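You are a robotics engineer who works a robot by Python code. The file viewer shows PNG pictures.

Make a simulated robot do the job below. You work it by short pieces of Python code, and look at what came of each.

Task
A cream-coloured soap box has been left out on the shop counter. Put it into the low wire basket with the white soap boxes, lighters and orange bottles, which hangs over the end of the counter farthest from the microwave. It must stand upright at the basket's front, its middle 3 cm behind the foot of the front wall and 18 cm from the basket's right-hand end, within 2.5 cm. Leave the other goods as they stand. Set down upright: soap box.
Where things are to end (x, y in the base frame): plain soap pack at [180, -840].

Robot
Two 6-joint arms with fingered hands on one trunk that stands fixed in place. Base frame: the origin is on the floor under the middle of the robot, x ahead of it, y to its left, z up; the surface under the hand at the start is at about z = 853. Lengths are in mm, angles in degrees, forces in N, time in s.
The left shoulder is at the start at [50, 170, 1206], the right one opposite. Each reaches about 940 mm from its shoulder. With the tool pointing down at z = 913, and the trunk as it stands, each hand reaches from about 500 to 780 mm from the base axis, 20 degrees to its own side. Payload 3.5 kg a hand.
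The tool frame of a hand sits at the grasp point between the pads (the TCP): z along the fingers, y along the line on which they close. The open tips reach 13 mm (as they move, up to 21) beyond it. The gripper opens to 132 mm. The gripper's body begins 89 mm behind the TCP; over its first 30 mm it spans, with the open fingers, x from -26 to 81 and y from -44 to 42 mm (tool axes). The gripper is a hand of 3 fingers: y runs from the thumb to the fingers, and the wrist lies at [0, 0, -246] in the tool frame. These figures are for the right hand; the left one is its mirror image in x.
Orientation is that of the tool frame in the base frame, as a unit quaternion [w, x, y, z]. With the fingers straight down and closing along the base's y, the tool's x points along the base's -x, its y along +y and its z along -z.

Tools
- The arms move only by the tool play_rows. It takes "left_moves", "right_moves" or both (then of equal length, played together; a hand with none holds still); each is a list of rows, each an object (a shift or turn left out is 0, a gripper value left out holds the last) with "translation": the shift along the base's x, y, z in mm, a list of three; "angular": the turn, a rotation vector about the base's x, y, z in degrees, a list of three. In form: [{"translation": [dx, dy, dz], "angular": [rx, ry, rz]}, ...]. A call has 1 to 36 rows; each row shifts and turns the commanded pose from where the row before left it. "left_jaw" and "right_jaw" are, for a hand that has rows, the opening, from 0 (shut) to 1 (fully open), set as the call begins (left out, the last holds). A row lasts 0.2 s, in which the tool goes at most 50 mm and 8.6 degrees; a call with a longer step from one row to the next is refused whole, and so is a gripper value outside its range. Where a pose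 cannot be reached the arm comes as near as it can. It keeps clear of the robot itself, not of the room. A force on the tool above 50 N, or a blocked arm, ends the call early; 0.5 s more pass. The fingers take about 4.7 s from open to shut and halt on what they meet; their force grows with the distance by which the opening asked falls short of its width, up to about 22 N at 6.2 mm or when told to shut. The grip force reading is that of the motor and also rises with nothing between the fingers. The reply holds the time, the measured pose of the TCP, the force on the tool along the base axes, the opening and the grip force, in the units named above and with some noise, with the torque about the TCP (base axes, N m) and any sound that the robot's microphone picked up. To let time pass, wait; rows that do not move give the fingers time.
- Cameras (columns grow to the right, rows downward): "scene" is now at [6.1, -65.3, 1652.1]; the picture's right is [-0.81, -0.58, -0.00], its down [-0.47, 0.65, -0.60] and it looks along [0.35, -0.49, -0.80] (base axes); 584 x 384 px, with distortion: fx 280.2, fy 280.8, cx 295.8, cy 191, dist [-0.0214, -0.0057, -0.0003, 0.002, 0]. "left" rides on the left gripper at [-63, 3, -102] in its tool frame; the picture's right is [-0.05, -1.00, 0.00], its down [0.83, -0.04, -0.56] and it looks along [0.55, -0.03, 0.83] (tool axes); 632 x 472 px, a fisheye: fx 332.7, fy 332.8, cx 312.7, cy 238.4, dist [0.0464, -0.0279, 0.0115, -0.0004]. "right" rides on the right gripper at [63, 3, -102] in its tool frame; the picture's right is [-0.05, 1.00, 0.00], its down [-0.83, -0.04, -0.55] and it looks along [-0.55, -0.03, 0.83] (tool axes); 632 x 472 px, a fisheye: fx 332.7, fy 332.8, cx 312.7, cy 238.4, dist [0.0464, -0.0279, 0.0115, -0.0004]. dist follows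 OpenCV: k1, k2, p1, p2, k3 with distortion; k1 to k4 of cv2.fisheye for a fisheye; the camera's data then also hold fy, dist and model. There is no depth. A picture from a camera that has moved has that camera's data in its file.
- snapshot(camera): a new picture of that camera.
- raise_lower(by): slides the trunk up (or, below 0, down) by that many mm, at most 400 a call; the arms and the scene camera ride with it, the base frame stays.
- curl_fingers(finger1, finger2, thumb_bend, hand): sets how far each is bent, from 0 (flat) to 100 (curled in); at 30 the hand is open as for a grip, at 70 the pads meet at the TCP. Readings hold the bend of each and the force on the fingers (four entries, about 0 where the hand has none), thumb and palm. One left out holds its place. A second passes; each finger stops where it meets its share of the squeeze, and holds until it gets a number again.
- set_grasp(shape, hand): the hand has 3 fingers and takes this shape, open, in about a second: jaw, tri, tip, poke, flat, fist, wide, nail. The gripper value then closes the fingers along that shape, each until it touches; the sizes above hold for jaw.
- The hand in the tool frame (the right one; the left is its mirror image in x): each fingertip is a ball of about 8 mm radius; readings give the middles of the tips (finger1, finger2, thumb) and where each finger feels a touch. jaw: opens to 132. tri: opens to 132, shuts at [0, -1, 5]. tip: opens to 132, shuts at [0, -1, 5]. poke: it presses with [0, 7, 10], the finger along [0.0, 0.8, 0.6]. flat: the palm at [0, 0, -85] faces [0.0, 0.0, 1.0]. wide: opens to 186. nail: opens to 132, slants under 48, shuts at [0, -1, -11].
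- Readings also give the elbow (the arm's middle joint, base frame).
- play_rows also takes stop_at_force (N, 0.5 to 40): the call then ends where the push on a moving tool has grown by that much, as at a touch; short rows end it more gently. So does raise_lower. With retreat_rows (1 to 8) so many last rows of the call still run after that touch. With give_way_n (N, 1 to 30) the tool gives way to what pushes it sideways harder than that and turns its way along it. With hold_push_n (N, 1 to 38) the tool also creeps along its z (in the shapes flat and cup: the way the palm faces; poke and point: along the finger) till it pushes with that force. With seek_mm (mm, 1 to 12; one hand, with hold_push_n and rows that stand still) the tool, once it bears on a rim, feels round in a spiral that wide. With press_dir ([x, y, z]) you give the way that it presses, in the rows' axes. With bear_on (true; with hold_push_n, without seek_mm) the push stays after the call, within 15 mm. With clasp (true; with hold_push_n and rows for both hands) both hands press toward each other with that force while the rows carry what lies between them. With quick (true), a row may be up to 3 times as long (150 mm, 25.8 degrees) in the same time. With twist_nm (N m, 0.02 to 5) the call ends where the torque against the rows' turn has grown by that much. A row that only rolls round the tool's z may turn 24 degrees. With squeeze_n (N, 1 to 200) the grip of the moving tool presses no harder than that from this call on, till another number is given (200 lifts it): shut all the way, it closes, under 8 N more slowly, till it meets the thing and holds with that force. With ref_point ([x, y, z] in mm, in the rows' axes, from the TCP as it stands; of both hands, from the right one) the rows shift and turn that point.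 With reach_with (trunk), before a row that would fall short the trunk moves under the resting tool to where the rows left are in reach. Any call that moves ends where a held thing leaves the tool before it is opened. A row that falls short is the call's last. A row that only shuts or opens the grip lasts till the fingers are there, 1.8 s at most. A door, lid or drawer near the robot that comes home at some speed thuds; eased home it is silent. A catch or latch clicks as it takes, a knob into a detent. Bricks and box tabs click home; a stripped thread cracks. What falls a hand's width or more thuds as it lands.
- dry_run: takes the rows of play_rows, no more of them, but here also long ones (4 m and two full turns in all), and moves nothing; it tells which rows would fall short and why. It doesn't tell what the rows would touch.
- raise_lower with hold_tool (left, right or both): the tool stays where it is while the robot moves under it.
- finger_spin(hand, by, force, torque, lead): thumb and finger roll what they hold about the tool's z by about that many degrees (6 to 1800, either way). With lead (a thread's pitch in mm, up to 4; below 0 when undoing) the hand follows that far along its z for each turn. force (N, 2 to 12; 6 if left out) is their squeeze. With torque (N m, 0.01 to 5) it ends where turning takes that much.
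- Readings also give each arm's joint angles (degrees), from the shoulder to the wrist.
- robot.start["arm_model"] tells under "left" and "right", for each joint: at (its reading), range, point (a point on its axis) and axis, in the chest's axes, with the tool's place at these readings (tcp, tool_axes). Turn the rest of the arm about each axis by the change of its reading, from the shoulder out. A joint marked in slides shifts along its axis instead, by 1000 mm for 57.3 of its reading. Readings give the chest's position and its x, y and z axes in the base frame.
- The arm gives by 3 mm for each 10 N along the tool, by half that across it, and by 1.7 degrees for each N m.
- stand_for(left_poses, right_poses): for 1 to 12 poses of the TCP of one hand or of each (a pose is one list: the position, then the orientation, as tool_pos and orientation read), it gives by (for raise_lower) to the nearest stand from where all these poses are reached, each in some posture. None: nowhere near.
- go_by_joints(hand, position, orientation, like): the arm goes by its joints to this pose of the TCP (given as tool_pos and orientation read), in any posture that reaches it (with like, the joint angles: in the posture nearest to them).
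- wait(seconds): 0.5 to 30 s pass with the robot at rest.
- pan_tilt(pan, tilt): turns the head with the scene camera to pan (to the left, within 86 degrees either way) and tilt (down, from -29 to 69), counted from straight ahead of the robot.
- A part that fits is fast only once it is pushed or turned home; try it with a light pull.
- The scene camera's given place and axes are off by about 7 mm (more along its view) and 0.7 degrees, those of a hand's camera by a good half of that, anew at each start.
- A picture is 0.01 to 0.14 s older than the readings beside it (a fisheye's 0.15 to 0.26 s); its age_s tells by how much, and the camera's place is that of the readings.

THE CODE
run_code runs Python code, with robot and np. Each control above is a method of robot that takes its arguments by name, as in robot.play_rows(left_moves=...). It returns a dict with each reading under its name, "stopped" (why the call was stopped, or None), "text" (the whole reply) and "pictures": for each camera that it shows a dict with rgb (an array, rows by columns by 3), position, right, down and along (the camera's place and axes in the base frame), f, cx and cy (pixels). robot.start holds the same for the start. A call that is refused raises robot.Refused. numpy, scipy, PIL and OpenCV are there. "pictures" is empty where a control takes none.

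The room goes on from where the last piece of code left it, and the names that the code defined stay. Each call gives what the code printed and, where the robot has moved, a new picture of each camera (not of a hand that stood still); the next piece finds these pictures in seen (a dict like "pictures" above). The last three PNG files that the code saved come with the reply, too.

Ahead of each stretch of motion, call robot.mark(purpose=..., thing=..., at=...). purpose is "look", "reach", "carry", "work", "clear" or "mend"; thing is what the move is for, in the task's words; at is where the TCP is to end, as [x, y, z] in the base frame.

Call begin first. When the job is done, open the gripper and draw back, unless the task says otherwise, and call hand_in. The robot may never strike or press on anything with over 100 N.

Request:
begin()

```text
The code runs in /workdir/runs/start0.
clock: 0.0
left_tool_pos: [553.9, -71.0, 1204.7]
left_orientation: [0.0, 0.0, 1.0, -0.001]
left_wrist_force: [0.4, -0.4, -0.3]
left_ft_torque: [0.01, 0.04, -0.01]
left_opening: 131.9
left_grip_force: 0.0
left_shape: jaw
left_bend: [30.0, 30.0, 30.0]
left_finger forces: [0.1, 0.0, 0.0, 0.0, 0.1, 0.0]
left_fingertips: [[-12.0, 73.8, 5.1], [11.8, 74.6, 4.8], [0.4, -74.4, 3.6]]
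left_joint angles: [-25.4, 113.8, 0.0, 10.9, 0.0, -113.8, 115.4]
left_elbow: [469.3, -29.0, 1411.4]
right_tool_pos: [380.6, -470.8, 1169.0]
right_orientation: [0.001, 0.0, 1.0, -0.001]
right_wrist_force: [-0.8, -0.6, -0.8]
right_ft_torque: [0.01, 0.02, 0.0]
right_opening: 131.8
right_grip_force: 0.0
right_shape: jaw
right_bend: [30.0, 30.0, 30.0]
right_finger forces: [0.0, 0.0, 0.0, 0.0, 0.1, 0.1]
right_fingertips: [[11.5, 74.1, 4.7], [-11.7, 74.7, 4.7], [0.5, -75.3, 4.6]]
right_joint angles: [42.2, 115.3, 0.0, 4.2, 0.0, -115.2, -132.2]
right_elbow: [312.9, -409.6, 1374.2]
trunk travel left (down, up): [-691.0, 19.0]
chest position: [-0.1, -1.1, 1205.1]
chest axes: [[1.0, -0.0002, 0.0], [0.0002, 1.0, 0.0006], [0.0, -0.0006, 1.0]]
head pan, tilt: [-54.3, 52.9]
at 0 s; pictures: scene, right, left
```

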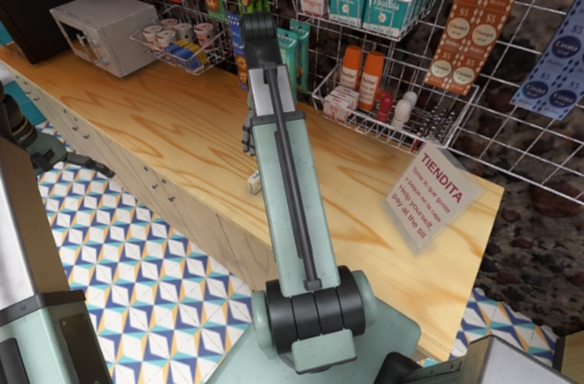

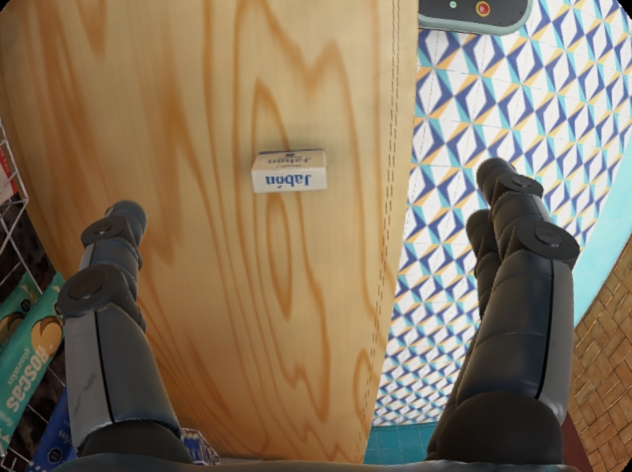

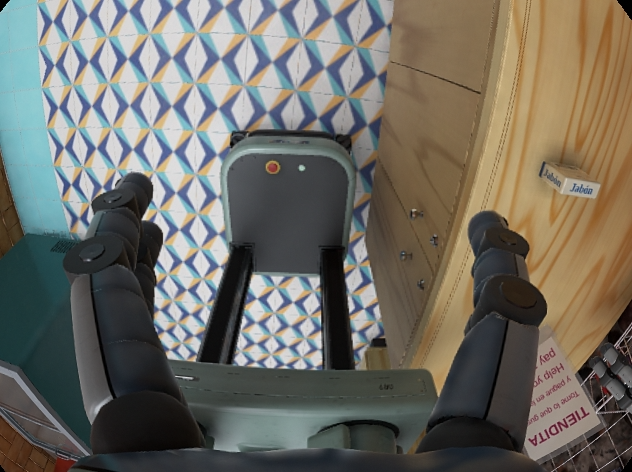

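```python
import cv2, pickle
from PIL import Image
S=robot.start
print(S.keys())
for k,p in S['pictures'].items():
    print(k,{a:(b if a!='rgb' else b.shape) for a,b in p.items()})
print(S['arm_model'])
def up(p,box,k,name):
    im=Image.fromarray(p['rgb']).crop(box)
    im=im.resize((im.width*k,im.height*k),Image.BICUBIC); im.save(name)
P=S['pictures']
up(P['scene'],(290,0,530,270),5,'a.png')
up(P['right'],(230,120,350,220),8,'b.png')
up(P['left'],(510,130,630,230),8,'c.png')
```

```text
dict_keys(['stopped', 'text', 'clock', 'left_tool_pos', 'left_orientation', 'left_wrist_force', 'left_ft_torque', 'left_opening', 'left_grip_force', 'left_shape', 'left_bend', 'left_finger forces', 'left_fingertips', 'left_joint angles', 'left_elbow', 'right_tool_pos', 'right_orientation', 'right_wrist_force', 'right_ft_torque', 'right_opening', 'right_grip_force', 'right_shape', 'right_bend', 'right_finger forces', 'right_fingertips', 'right_joint angles', 'right_elbow', 'trunk travel left (down, up)', 'chest position', 'chest axes', 'head pan, tilt', 'pictures', 'arm_model'])
scene {'position': array([   6.1,  -65.3, 1652.1]), 'right': array([-8.121e-01, -5.835e-01, -4.000e-04]), 'down': array([-0.4652,  0.6479, -0.6032]), 'along': array([ 0.3522, -0.4897, -0.7976]), 'f': 280.2, 'cx': 295.8, 'cy': 191.0, 'fy': 280.8, 'dist': array([-0.0214, -0.0057, -0.0003,  0.002 ,  0.    ]), 'model': 'radial', 'age_s': 0.091, 'rgb': (384, 584, 3)}
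right {'position': array([ 316.8, -469. , 1272.3]), 'right': array([ 5.220e-02,  9.986e-01, -6.000e-04]), 'down': array([ 0.8304, -0.0431,  0.5555]), 'along': array([ 0.5548, -0.0295, -0.8315]), 'f': 332.7, 'cx': 312.7, 'cy': 238.4, 'fy': 332.8, 'dist': array([ 0.0464, -0.0279,  0.0115, -0.0004]), 'model': 'fisheye', 'age_s': 0.203, 'rgb': (472, 632, 3)}
left {'position': array([ 616.8,  -66.9, 1306.7]), 'right': array([ 5.050e-02, -9.988e-01, -8.000e-04]), 'down': array([-0.831 , -0.0423,  0.5548]), 'along': array([-0.5541, -0.0274, -0.832 ]), 'f': 332.7, 'cx': 312.7, 'cy': 238.4, 'fy': 332.8, 'dist': array([ 0.0464, -0.0279,  0.0115, -0.0004]), 'model': 'fisheye', 'age_s': 0.186, 'rgb': (472, 632, 3)}
{'left': {'at': [-25.45, 113.78, 0.01, 10.86, 0.0, -113.78, 115.44], 'range': [[-107.0, 107.0], [38.0, 138.0], [0.0, 0.0], [0.0, 16.0], [-164.0, 164.0], [-115.0, 115.0], [-172.0, 172.0]], 'point': [[50.0, 170.7, -129.4], [50.0, 170.7, 0.6], [297.9, 52.9, 121.6], [471.0, -29.5, 206.2], [471.0, -29.5, 206.2], [553.7, -68.8, 246.5], [553.7, -68.8, 181.5]], 'axis': [[0.0, 0.0006, 1.0], [-0.4297, -0.903, 0.0006], [0.0, 0.0, 0.0], [0.8263, -0.393, 0.4035], [-0.8263, 0.393, -0.4035], [-0.4297, -0.903, 0.0005], [0.0, 0.0006, 1.0]], 'slides': [False, False, False, True, False, False, False], 'tcp': [553.7, -68.9, 0.2], 'tool_axes': [[-1.0, 0.0002, 0.0], [0.0002, 1.0, -0.0006], [0.0, -0.0006, -1.0]]}, 'right': {'at': [42.25, 115.26, 0.0, 4.23, 0.0, -115.17, -132.24], 'range': [[-107.0, 107.0], [38.0, 138.0], [0.0, 0.0], [0.0, 16.0], [-164.0, 164.0], [-115.0, 115.0], [-172.0, 172.0]], 'point': [[50.0, -169.3, -129.2], [50.0, -169.3, 0.8], [250.9, -351.6, 128.9], [313.7, -408.6, 169.0], [313.7, -408.6, 169.0], [380.6, -469.3, 211.7], [380.7, -469.4, 146.7]], 'axis': [[0.0, -0.0006, -1.0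], [-0.6723, -0.7403, 0.0005], [0.0, 0.0, 0.0], [0.6695, -0.6078, 0.4271], [0.6695, -0.6078, 0.4271], [-0.6723, -0.7402, 0.0005], [0.0012, -0.0018, -1.0]], 'slides': [False, False, False, True, False, False, False], 'tcp': [380.9, -469.8, -34.6], 'tool_axes': [[-1.0, 0.0002, -0.0012], [0.0002, 1.0, -0.0018], [0.0012, -0.0018, -1.0]]}}
at 0 s; pictures: a.png, b.png, c.png
```

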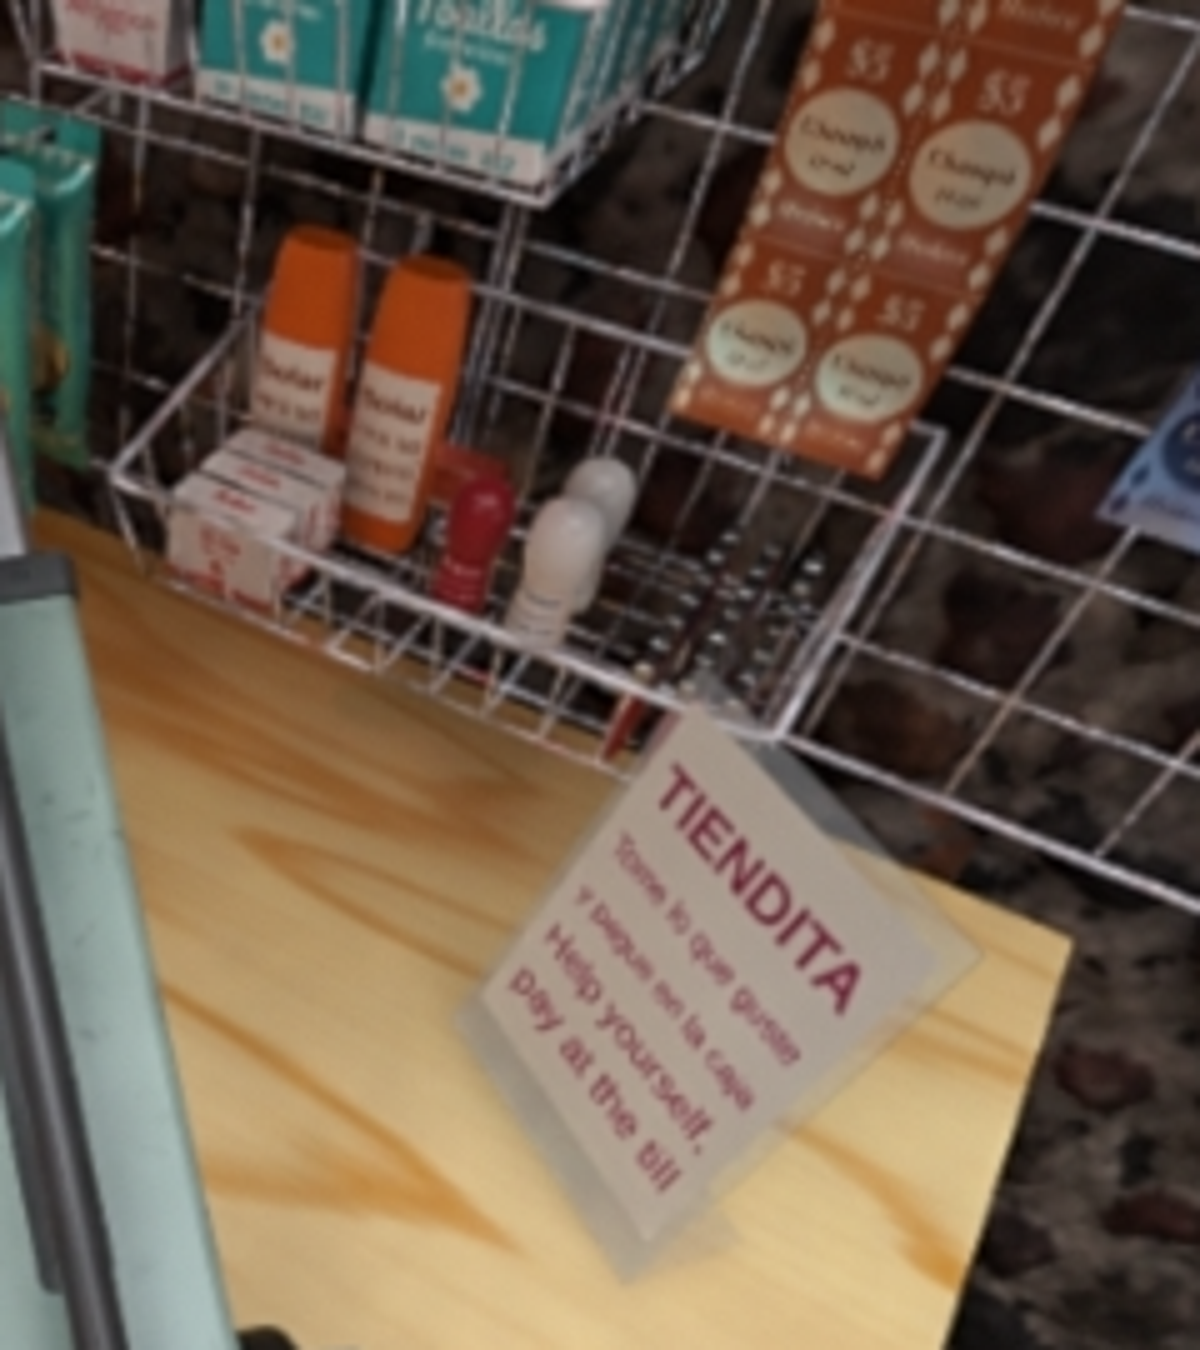

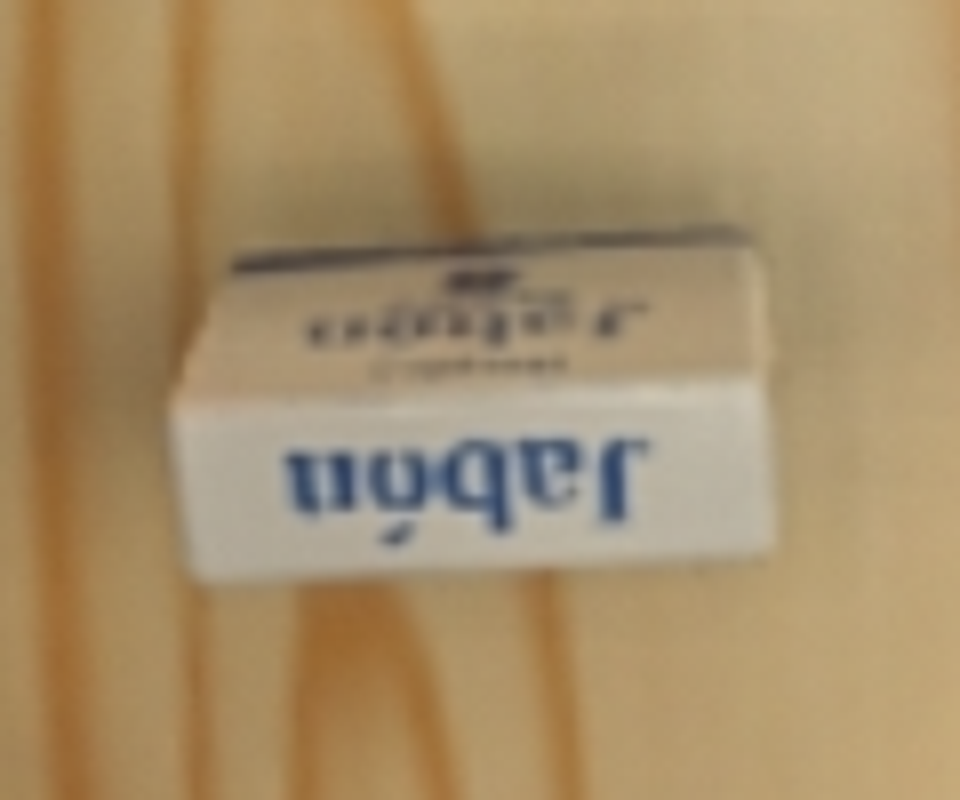

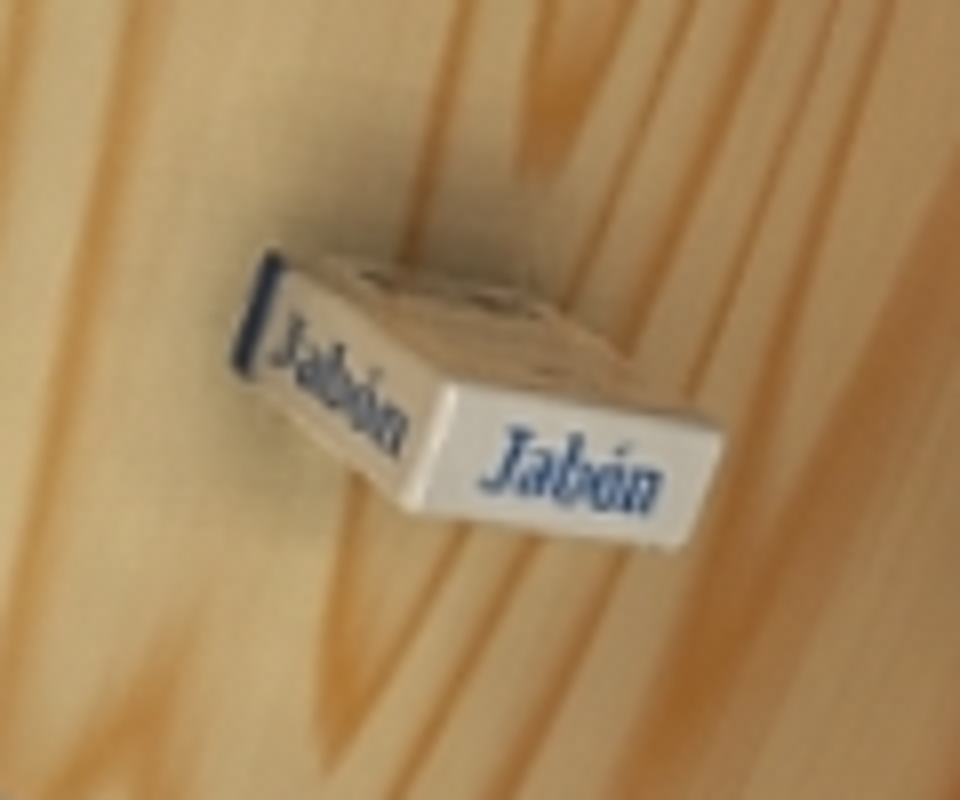

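```python
from scipy.spatial.transform import Rotation as R
def K(p): return np.array([[p['f'],0,p['cx']],[0,p['fy'],p['cy']],[0,0,1.]])
def Rm(p): return np.array([p['right'],p['down'],p['along']]).T
def ray(p,u,v):
    pt=np.array([[[u,v]]],float)
    if p['model']=='fisheye': n=cv2.fisheye.undistortPoints(pt,K(p),np.array(p['dist'],float))
    else: n=cv2.undistortPoints(pt,K(p),np.array(p['dist'],float))
    d=Rm(p)@np.array([n[0,0,0],n[0,0,1],1.]); return np.array(p['position'],float),d/np.linalg.norm(d)
def onp(p,u,v,val,ax=2):
    o,d=ray(p,u,v); return o+d*(val-o[ax])/d[ax]
def proj(p,X):
    X=np.atleast_2d(np.array(X,float)); c=(X-p['position'])@np.linalg.inv(Rm(p)).T
    if p['model']=='fisheye': q,_=cv2.fisheye.projectPoints(c.reshape(-1,1,3),np.zeros(3),np.zeros(3),K(p),np.array(p['dist'],float))
    else: q,_=cv2.projectPoints(c.reshape(-1,1,3),np.zeros(3),np.zeros(3),K(p),np.array(p['dist'],float))
    return q.reshape(-1,2)
def tri(*obs):
    A=np.zeros((3,3));b=np.zeros(3);rs=[ray(*o) for o in obs]
    for o,d in rs:
        M=np.eye(3)-np.outer(d,d);A+=M;b+=M@o
    X=np.linalg.solve(A,b)
    return X,[round(float(np.linalg.norm(np.cross(X-o,d))),1) for o,d in rs]
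np.set_printoptions(precision=1,suppress=True)
P0=P
r,l,s=P['right'],P['left'],P['scene']
for a,b in [((251.5,170.6),(595.6,198.75)),((326,166.9),(560.6,193.75)),((327.2,188.8),(565.9,177.5)),((254,193.1),(600.6,182.8)),((323.75,148.5),(539,176.5))]:
    print(tri((r,a[0]-.5,a[1]-.5),(l,b[0]-.5,b[1]-.5)))
print(onp(r,259,151.7,853),onp(r,323.3,148,853))
for z in (860,880,900,920,940,960,980,1000): print(z,proj(s,[180,-840,z]))
for u,v in [(504,188),(449,356),(297,103),(0,62),(150,176)]: print(onp(s,u,v,853))
up(s,(200,0,360,230),5,'a.png')
up(l,(512,312,632,472),7,'b.png')
up(r,(0,100,130,472),3,'c.png')
```

```text
(array([ 458.2, -549. ,  910.8]), [0.0, 0.0])
(array([ 458.1, -461.5,  911.4]), [0.6, 0.6])
(array([ 486.1, -460.8,  910.9]), [0.9, 0.9])
(array([ 487.6, -549.8,  908.4]), [1.2, 1.2])
(array([ 457.6, -462.2,  844.9]), [0.7, 0.7])
[ 455.3 -547.6  853. ] [ 455.4 -462.6  853. ]
860 [[377.1 163.5]]
880 [[378.3 159.9]]
900 [[379.5 156.2]]
920 [[380.8 152.3]]
940 [[382.2 148.4]]
960 [[383.6 144.3]]
980 [[385.  140.1]]
1000 [[386.4 135.7]]
[ -248.3 -1008.5   853. ]
[-252.7 -359.5  853. ]
[ 656.4 -979.1  853. ]
[2340.6 -307.1  853. ]
[ 845.9 -293.   853. ]
at 0 s; pictures: a.png, b.png, c.png
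```

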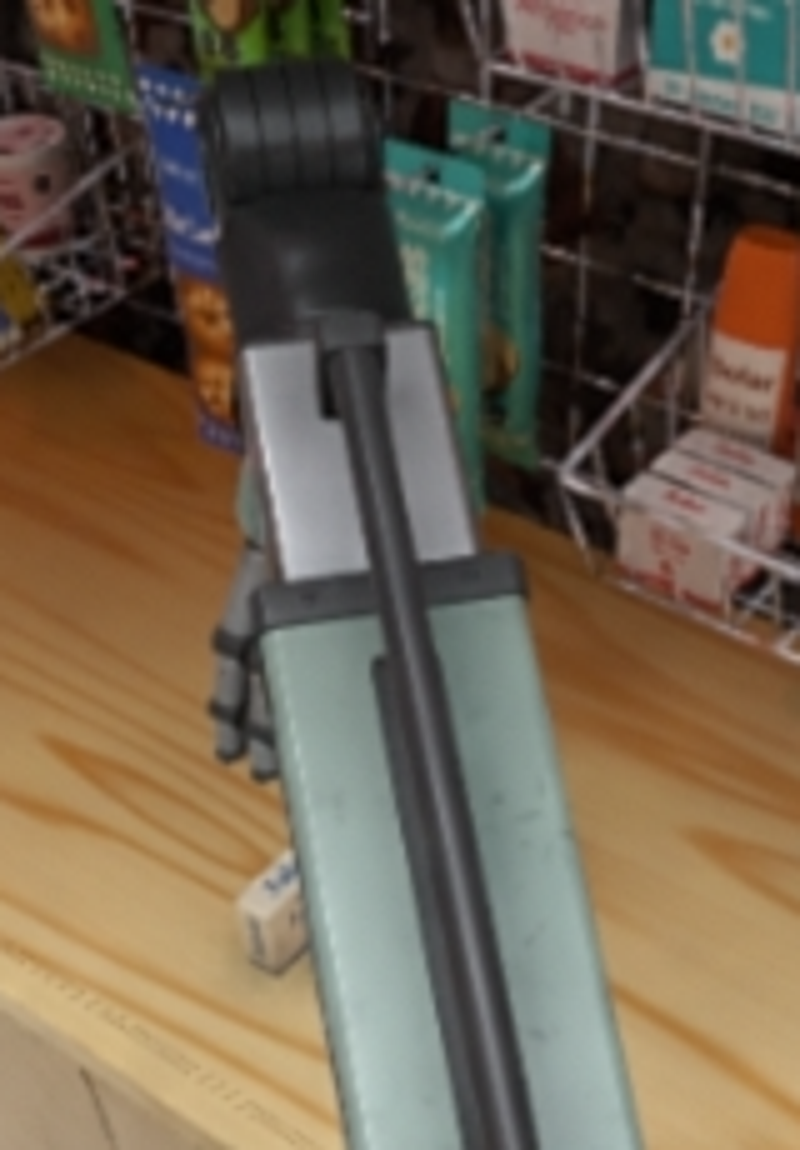

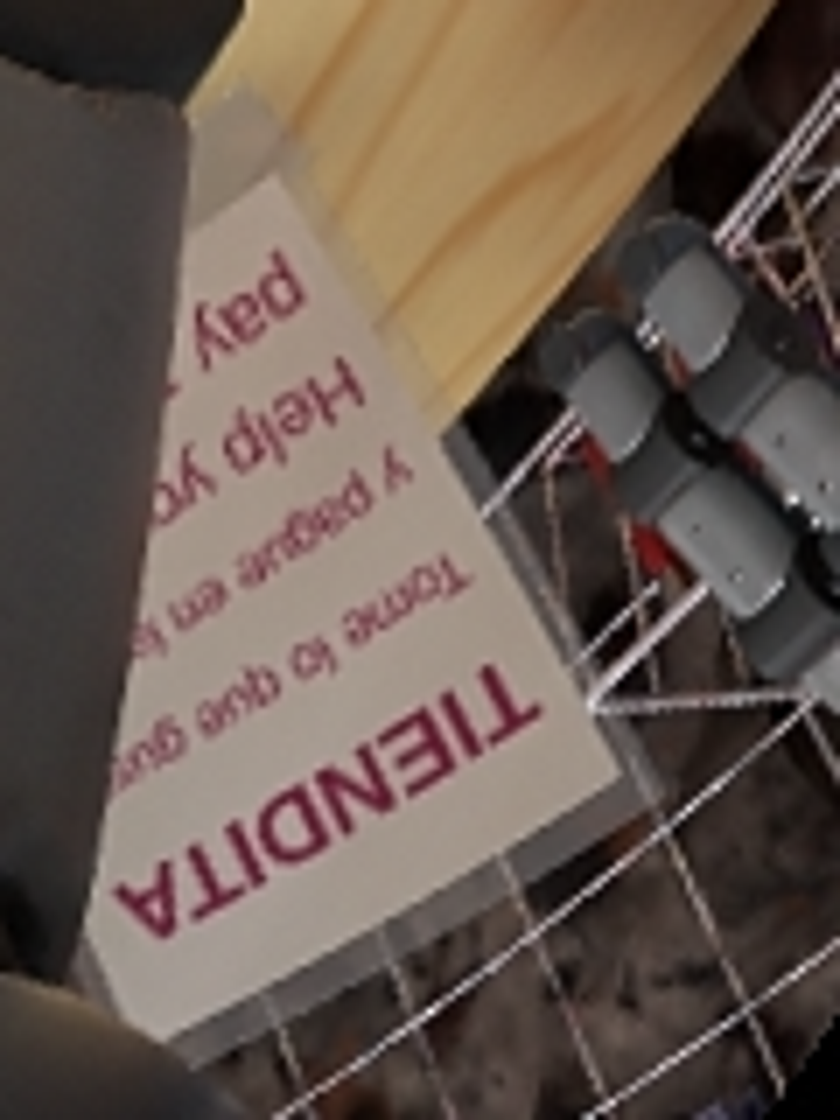

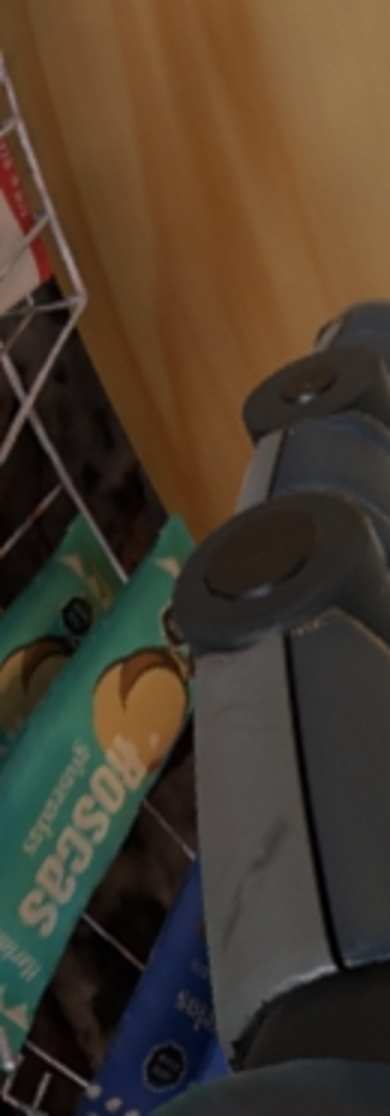

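```python
def snap(c,n=6):
    ps=[robot.snapshot(camera=c) for i in range(n)]
    ps=[q['pictures'][c] for q in ps]
    p=dict(ps[-1]); p['rgb']=np.mean([q['rgb'].astype(float) for q in ps],0).round().astype(np.uint8); return p
s=snap('scene'); r=snap('right',4); l=snap('left',4)
s0,r0,l0=s,r,l
print('front right top',tri((s,444.5,147.1),(l,596.1,412.9)))
print('front left bottom',tri((s,318.1,113.5),(r,26.8,198.8)))
print('sign top left',tri((s,290+695/5-.5,700/5-.5),(l,512+622/7-.5,312+775/7-.5)))
print('sign bottom left',tri((s,290+480/5-.5,997/5-.5),(l,512+277/7-.5,312+175/7-.5)))
def upg(p,box,k,name,g=0.7):
    a=(255*(p['rgb']/255.)**g).astype(np.uint8)
    im=Image.fromarray(a).crop(box)
    im=im.resize((im.width*k,im.height*k),Image.LANCZOS); im.save(name)
upg(s,(300,30,490,170),7,'a.png')
upg(s,(0,0,584,384),2,'b.png')
upg(r,(0,100,60,300),6,'c.png')
```

```text
front right top (array([  -1.2, -785.7, 1086.7]), [3.5, 3.5])
front left bottom (array([ 409.9, -759.2, 1039.8]), [0.1, 0.1])
sign top left (array([  43.8, -733.6, 1129. ]), [4.4, 4.4])
sign bottom left (array([  79.3, -679.9,  888.1]), [2.2, 2.2])
at 0 s; pictures: a.png, b.png, c.png
```

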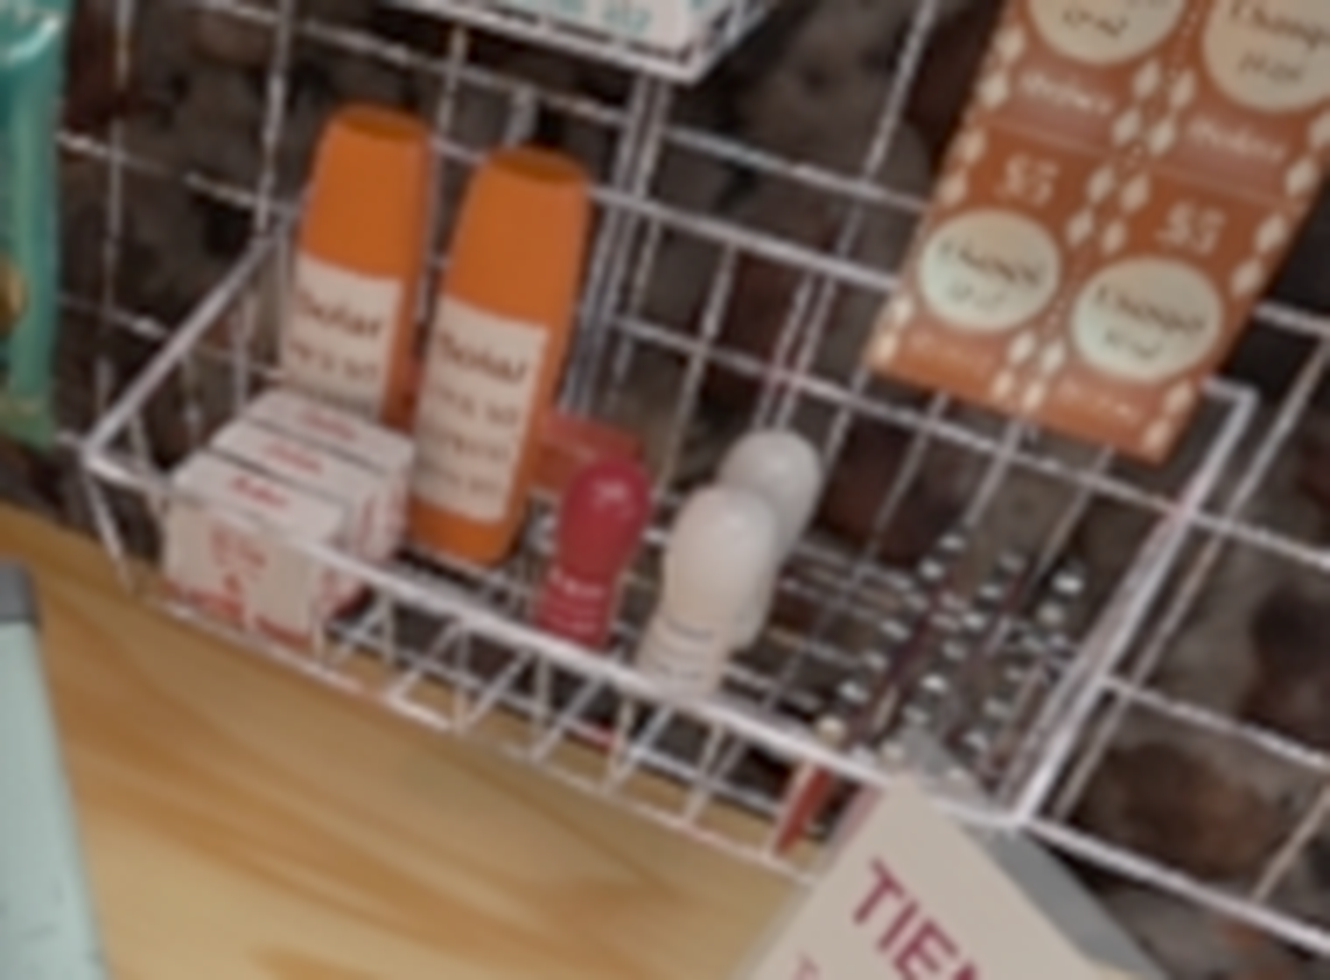

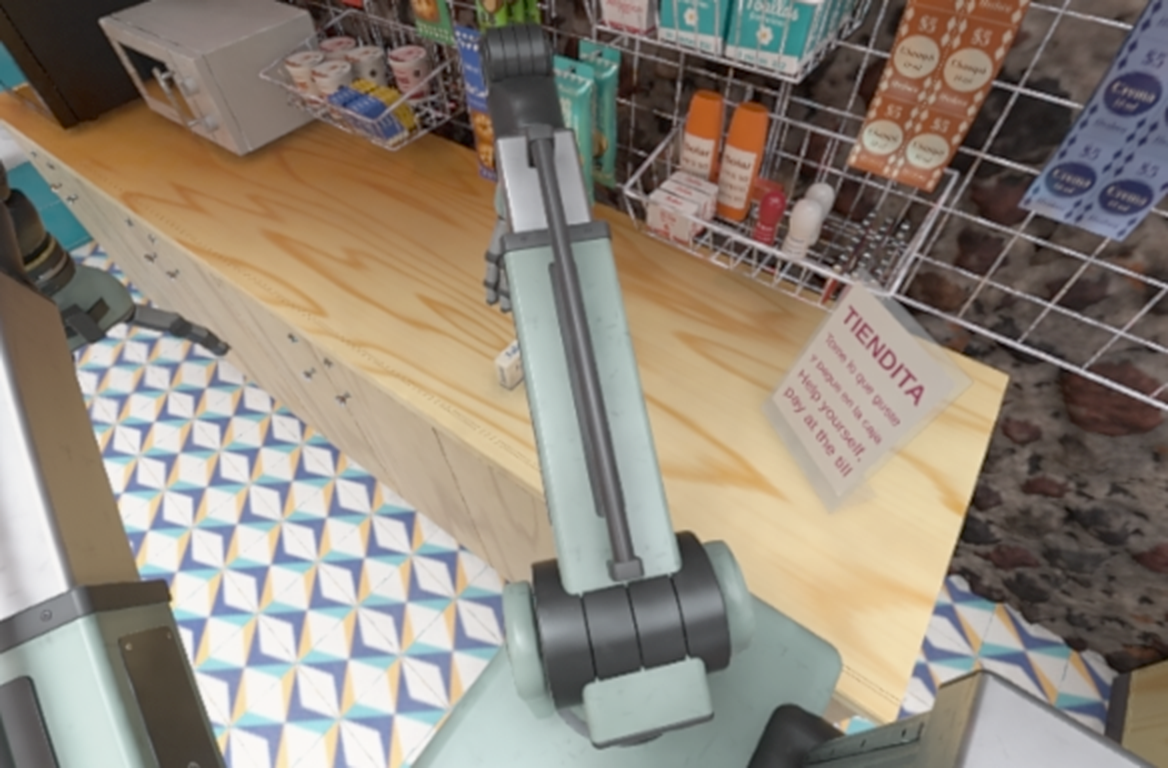

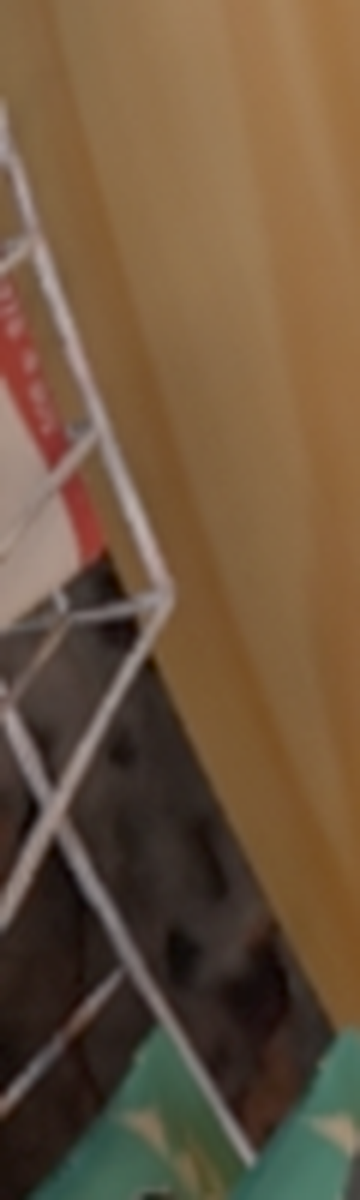

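```python
def A7(u,v): return (300+u/7-.5,30+v/7-.5)
def L7(u,v): return (512+u/7-.5,312+v/7-.5)
def R6(u,v): return (u/6-.5,100+v/6-.5)
print('bottom rail at y=-810')
for q in [(140,592),(455,727),(780,862)]: print(' s',onp(s,*A7(*q),-810,1))
for q in [(485,513),(575,412),(725,235),(835,85)]: print(' l',onp(l,*L7(*q),-810,1))
for q in [(168,597),(100,428),(37,243)]: print(' r',onp(r,*R6(*q),-810,1))
print('top rail at y=-785')
for q in [(90,458),(460,617),(1015,822)]: print(' s',onp(s,*A7(*q),-785,1))
for q in [(592,710),(700,595)]: print(' l',onp(l,*L7(*q),-785,1))
print('upper basket corner'); 
for y in (-780,-810,-840): print(onp(s,*A7(693,78),y,1), onp(s,297,14,y,1))
print('back right top',onp(s,*A7(1250,397),0,0))
for n,q in dict(redbase=(572,655),whitebase=(672,700),orange=(460,550),soapFR=(312,650),soapFL=(165,590),lighter=(788,850)).items(): print(n,onp(s,*A7(*q),1000))
for n,q in dict(redtop=(607,495),whitetop=(728,525),white2=(775,470)).items(): print(n,onp(s,*A7(*q),1080))
print('lighter top',onp(s,*A7(828,728),1075),onp(s,*A7(852,690),1075))
for y in (-850,-900,-950): print('strip',onp(s,*A7(868,362),y,1),onp(s,*A7(1160,462),y,1))
for q in [(172,478),(205,450),(345,505),(318,540)]: print('soap top',onp(s,*A7(*q),1058))
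upg(l,(560,300,632,440),9,'a.png')
```

```text
bottom rail at y=-810
 s [ 433.3 -810.   995.3]
 s [ 247.8 -810.   997. ]
 s [  80.4 -810.  1001.4]
 l [ -28.2 -810.   982.3]
 l [  35. -810.  982.]
 l [ 133.6 -810.   982.6]
 l [ 204.6 -810.   981. ]
 r [ 427. -810.  998.]
 r [ 390.1 -810.   998.4]
 r [ 352. -810.  998.]
top rail at y=-785
 s [ 453.4 -785.  1082.3]
 s [ 250.2 -785.  1079.2]
 s [   0.5 -785.  1091.8]
 l [  -3.7 -785.  1083.8]
 l [  63.3 -785.  1080.1]
upper basket corner
[ 212.  -780.  1332.2] [ 516.3 -780.  1324.8]
[ 220.7 -810.  1318.7] [ 537.7 -810.  1311.1]
[ 229.3 -840.  1305.3] [ 559.2 -840.  1297.3]
back right top [    0.  -1267.6  1038.4]
redbase [ 223.4 -890.8 1000. ]
whitebase [ 167.8 -888.4 1000. ]
orange [ 309.9 -935.3 1000. ]
soapFR [ 333.2 -816.4 1000. ]
soapFL [ 420.4 -813.7 1000. ]
lighter [  80.5 -821.3 1000. ]
redtop [ 234.6 -909.5 1080. ]
whitetop [ 177.4 -921.5 1080. ]
white2 [ 176.1 -977.5 1080. ]
lighter top [  86.1 -816.7 1075. ] [  86.6 -847.4 1075. ]
strip [ 132.7 -850.  1217.4] [  18.6 -850.  1217.7]
strip [ 140.8 -900.  1189.7] [  19.4 -900.  1190.1]
strip [ 148.9 -950.  1162. ] [  20.2 -950.  1162.4]
soap top [ 429.  -825.6 1058. ]
soap top [ 428.2 -856.1 1058. ]
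soap top [ 346.5 -857.  1058. ]
soap top [ 343.3 -824.1 1058. ]
at 0 s; pictures: a.png
```

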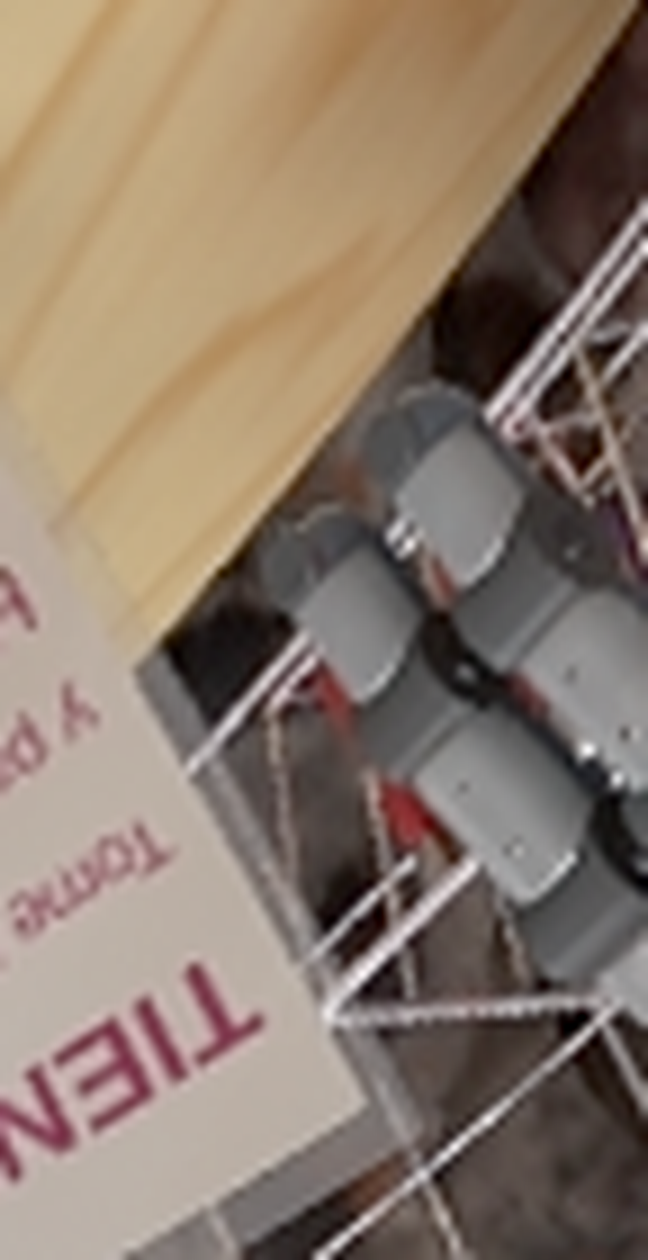

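```python
robot.mark(purpose="look",thing="low wire basket",at=[380.6,-470.8,1169.0])
o=robot.pan_tilt(pan=-68,tilt=36)
s=snap('scene',8); s1=s
print({a:b for a,b in s.items() if a!='rgb'})
upg(s,(0,0,584,384),2,'a.png')
upg(s,(190,20,420,250),5,'b.png')
```

```text
{'position': array([  -4.9,  -88.3, 1677.7]), 'right': array([-0.9, -0.4, -0. ]), 'down': array([-0.2,  0.5, -0.8]), 'along': array([ 0.3, -0.7, -0.6]), 'f': 280.2, 'cx': 295.8, 'cy': 191.0, 'fy': 280.8, 'dist': array([-0., -0., -0.,  0.,  0.]), 'model': 'radial', 'age_s': 0.087}
at 1 s; pictures: scene, a.png, b.png
```

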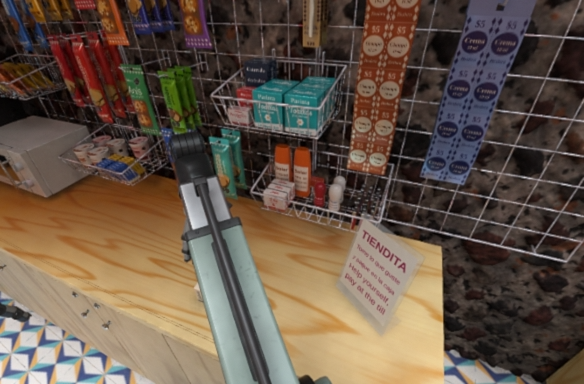

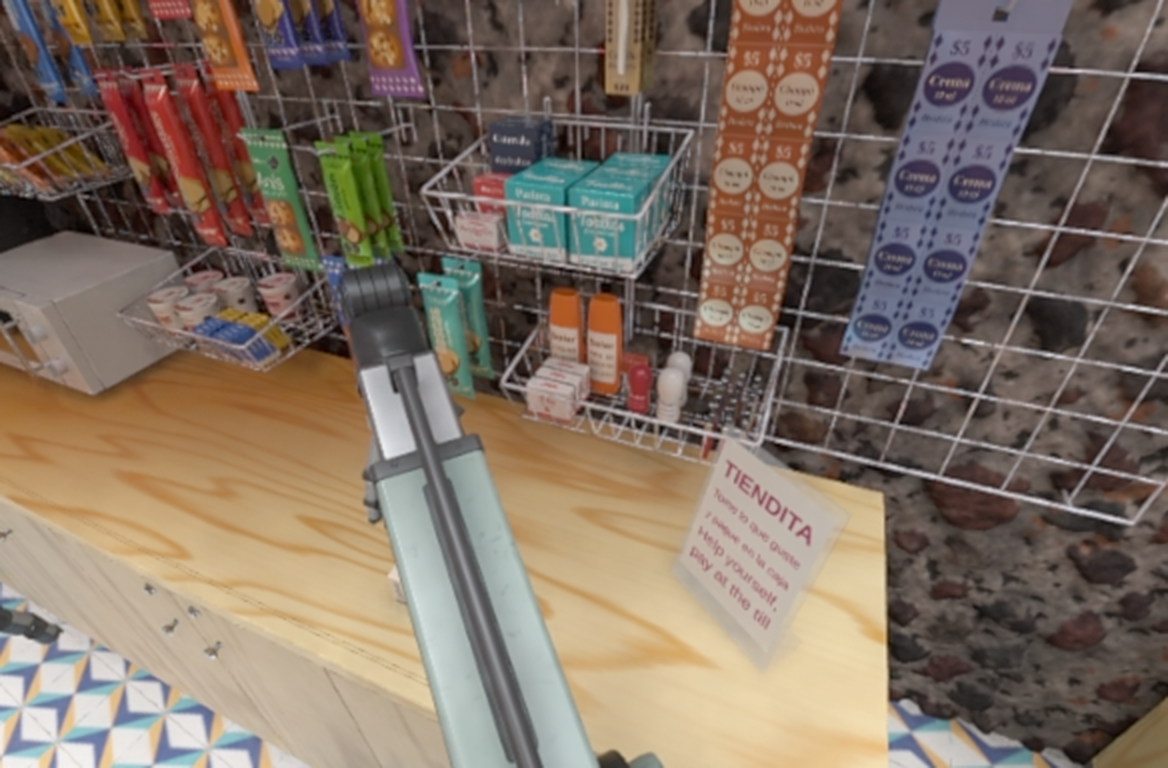

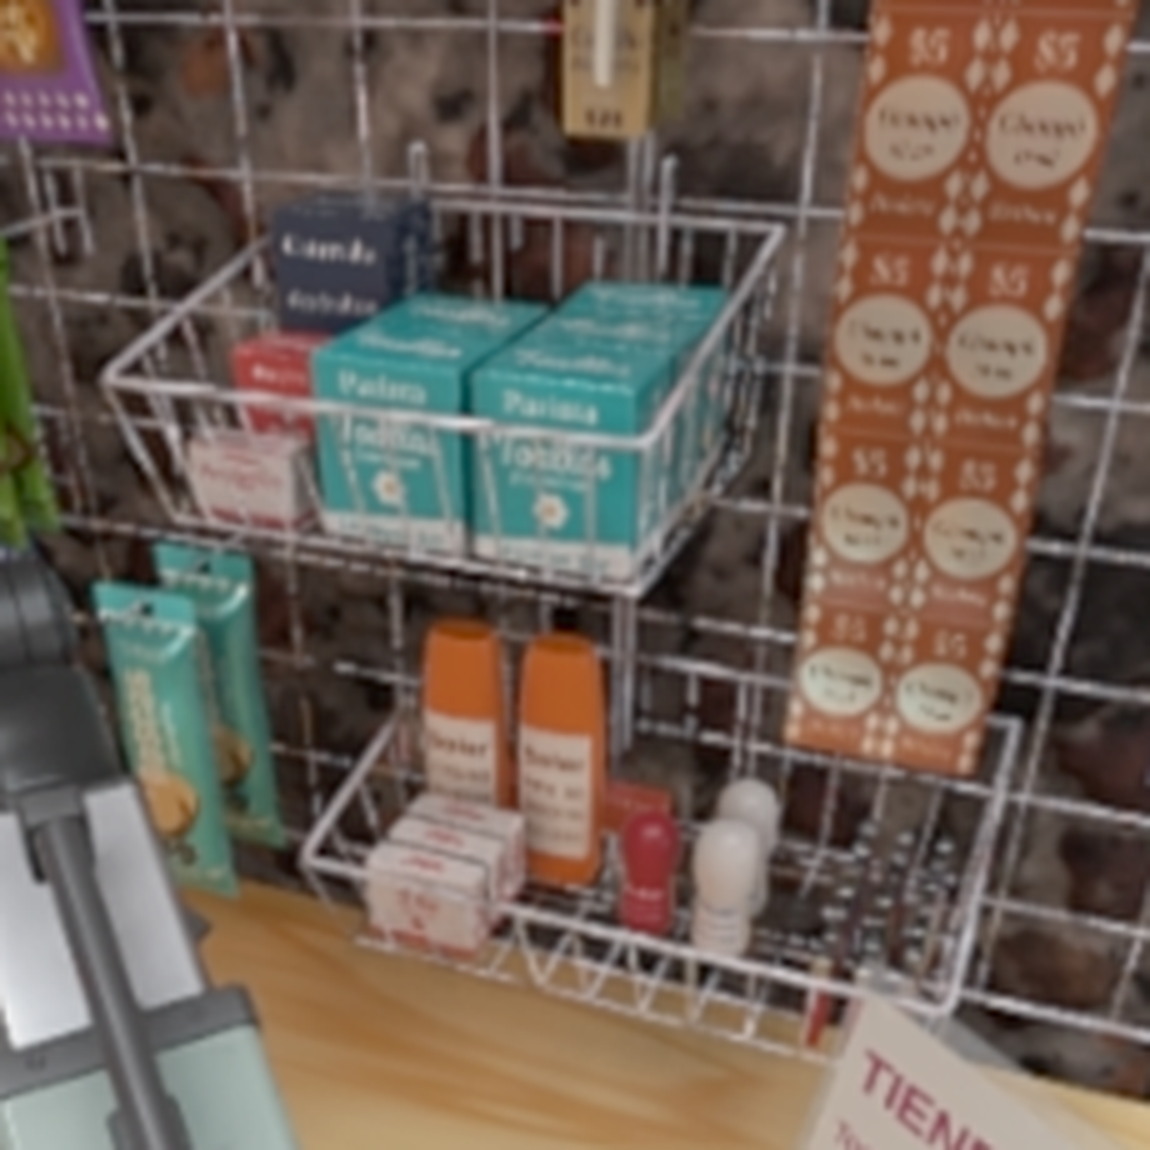

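```python
def B5(u,v): return (190+u/5-.5,20+v/5-.5)
for yb in (-1000,-1030):
    b=onp(s,*B5(780,230),yb,1); print('upper back right top',b)
    print(' front right top',onp(s,*B5(648,445),b[0],0),' bottom',onp(s,*B5(635,592),b[0],0))
    print(' lower back right top',onp(s,*B5(1018,720),yb,1))
for y in (-760,-785,-810): print(y,onp(s,*B5(648,445),y,1),onp(s,*B5(105,378),y,1),onp(s,*B5(635,592),y-25,1))
print('lower',onp(s,*B5(945,1008),-785,1),onp(s,*B5(305,860),-785,1),onp(s,*B5(358,938),-810,1))
print('bases',onp(s,*B5(645,938),1000),onp(s,*B5(720,958),1000))
print('tri',tri((s,*B5(945,1008)),(l0,596.1,412.9)),tri((s,*B5(635,592)),(s0,*A7(693,78))))
def q2R(q): return R.from_quat([q[1],q[2],q[3],q[0]])
def R2q(Rr): x,y,z,w=Rr.as_quat(); return [w,x,y,z]
Rdown=q2R([0,0,1,0])
TH=23
Rpick=R.from_euler('y',-TH,degrees=True)*Rdown
Rplace=R.from_euler('z',-90,degrees=True)*Rpick
with np.printoptions(precision=2): print(Rpick.as_matrix(),Rplace.as_matrix())
def row(p0,R0,p1,R1): return {"translation":[float(v) for v in np.array(p1)-np.array(p0)],"angular":[float(v) for v in (R1*R0.inv()).as_rotvec(degrees=True)]}
W=[(o['right_tool_pos'],q2R(o['right_orientation'])),([440,-505,968],Rpick),([468,-505,900],Rpick),([460,-515,970],Rpick),([320,-640,1100],R.from_euler('z',-45,degrees=True)*Rpick),([190,-730,1155],Rplace),([180,-810,1155],Rplace),([180,-838,1045],Rplace)]
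print(robot.dry_run(right_moves=[row(*W[i],*W[i+1]) for i in range(len(W)-1)])['text'])
```

```text
upper back right top [  197.8 -1000.   1483.3]
 front right top [ 197.8 -747.  1432. ]  bottom [ 197.8 -736.9 1356.5]
 lower back right top [   -3.6 -1000.   1179.6]
upper back right top [  204.5 -1030.   1476.9]
 front right top [ 204.5 -768.7 1423.9]  bottom [ 204.5 -758.2 1346. ]
 lower back right top [   -3.6 -1030.   1163.2]
-760 [ 201.8 -760.  1427.2] [ 535.6 -760.  1423.6] [ 212.8 -785.  1332.7]
-785 [ 209.5 -785.  1417.8] [ 555.7 -785.  1414.1] [ 220.7 -810.  1320.3]
-810 [ 217.2 -810.  1408.5] [ 575.8 -810.  1404.7] [ 228.5 -835.  1308. ]
lower [  -0.9 -785.  1090.1] [ 452.6 -785.  1080. ] [ 429.6 -810.   995.4]
bases [ 223.8 -886.8 1000. ] [ 164.4 -885.4 1000. ]
tri (array([  -2. , -786.2, 1085.8]), [2.8, 2.8]) (array([ 228.8, -837. , 1306.8]), [0.4, 0.4])
[[-0.92  0.    0.39]
 [ 0.    1.    0.  ]
 [-0.39  0.   -0.92]] [[-0.    1.    0.  ]
 [ 0.92  0.   -0.39]
 [-0.39  0.   -0.92]]
every row is in reach
right fingertips at the last pose, as now bent (base frame): [[254.0, -829.0, 1037.0], [254.0, -851.0, 1047.0], [105.0, -839.0, 1043.0]]
at 1 s; pictures: scene
```

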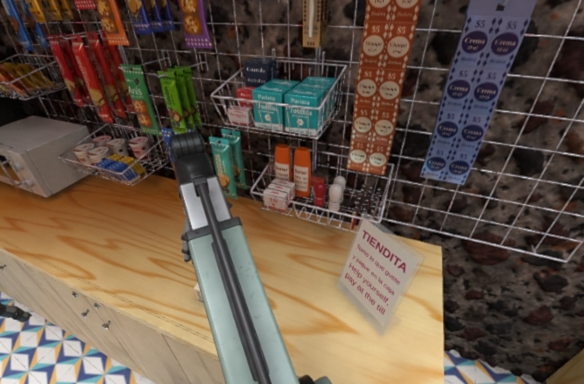

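```python
from scipy.interpolate import CubicSpline
from scipy.spatial.transform import Slerp
TH=24
Rpick=R.from_euler('y',-TH,degrees=True)*Rdown
cmd=[np.array([380.6,-470.8,1169.0]),Rdown]
def ease(t): return t*t*(3-2*t)
def bez(C,t):
    C=[np.array(c,float) for c in C]
    while len(C)>1: C=[a*(1-t)+b*t for a,b in zip(C[:-1],C[1:])]
    return C[0]
def plan(ctrl,R1,n,r0=0.,r1=1.):
    C=[cmd[0]]+list(ctrl); ts=np.linspace(0,1,400); X=np.array([bez(C,t) for t in ts])
    L=np.r_[0,np.cumsum(np.linalg.norm(np.diff(X,axis=0),axis=1))]; L/=L[-1]
    rv=(R1*cmd[1].inv()).as_rotvec(); out=[(cmd[0],cmd[1])]
    for i in range(1,n+1):
        e=ease(i/n); f=np.clip((e-r0)/(r1-r0),0,1)
        out.append((bez(C,np.interp(e,L,ts)),R.from_rotvec(rv*f)*cmd[1]))
    return out
def rows(W): return [row(*W[i],*W[i+1]) for i in range(len(W)-1)]
def show(o):
    for k in ['stopped','clock','right_tool_pos','right_orientation','right_wrist_force','right_ft_torque','right_opening','right_grip_force','right_finger forces','right_fingertips','right_joint angles','chest position']: print(k,o.get(k))
def play(W,**kw):
    o=robot.play_rows(right_moves=rows(W),**kw); cmd[0],cmd[1]=W[-1]; show(o); return o
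ax=Rpick.apply([0,0,1])
G=np.array([470,-505,897.]); pre=G-70*ax
robot.mark(purpose="reach",thing="soap box",at=G.tolist())
o=play(plan([pre-80*ax,pre],Rpick,9),right_jaw=114/132)
```

```text
stopped None
clock 4.3
right_tool_pos [442.4, -505.7, 962.0]
right_orientation [0.21, 0.001, 0.978, 0.002]
right_wrist_force [0.3, -0.3, 0.7]
right_ft_torque [-0.01, -0.01, 0.0]
right_opening 113.4
right_grip_force 0.1
right_finger forces [0.0, 0.0, 0.0, 0.0, 0.1, 0.1]
right_fingertips [[12.1, 65.0, 4.3], [-12.0, 64.7, 5.4], [-0.3, -65.9, 4.8]]
right_joint angles [48.9, 87.6, 0.0, 1.4, 19.0, -72.3, -142.2]
chest position [-0.1, -1.2, 1205.1]
at 4 s; pictures: scene, right
```

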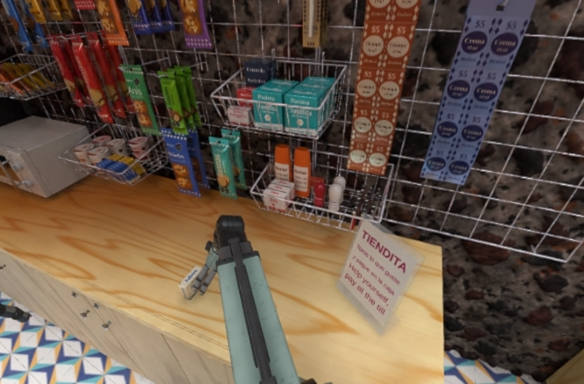

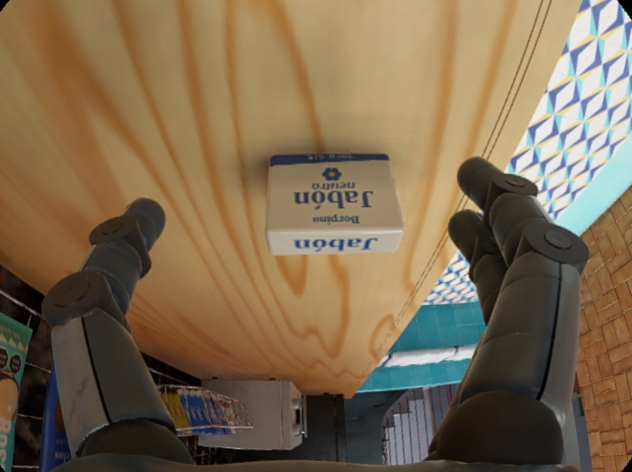

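```python
r1=snap('right',5)
def overlay(p,box,k,name,segs=(),pts=(),g=0.8):
    a=(255*(p['rgb']/255.)**g).astype(np.uint8)
    im=Image.fromarray(a).crop(box); im=np.array(im.resize((im.width*k,im.height*k),Image.BICUBIC))
    f=lambda X:((proj(p,X)+.5-box[:2])*k).round().astype(np.int32)
    for a,b in segs: cv2.polylines(im,[f(np.linspace(a,b,20))],False,(0,255,0),1)
    for q in pts: cv2.circle(im,tuple(int(v) for v in f(q)[0]),3,(255,0,0),-1)
    Image.fromarray(im).save(name)
def boxsegs(c,h,Rb=R.identity()):
    import itertools
    V=[np.array(v) for v in itertools.product((-1,1),repeat=3)]
    return [(np.array(c)+Rb.apply(a*np.array(h)),np.array(c)+Rb.apply(b*np.array(h))) for i,a in enumerate(V) for b in V[i+1:] if np.abs(a-b).sum()==2]
tips=q2R(o['right_orientation']).apply(o['right_fingertips'])+o['right_tool_pos']
overlay(r1,(250,135,420,275),7,'a.png',boxsegs([472,-505,882],[14.5,44,29]))
overlay(r1,(100,120,540,300),3,'b.png',pts=tips)
upg(r1,(250,135,420,275),7,'c.png')
```

```text
at 4 s; pictures: a.png, b.png, c.png
```

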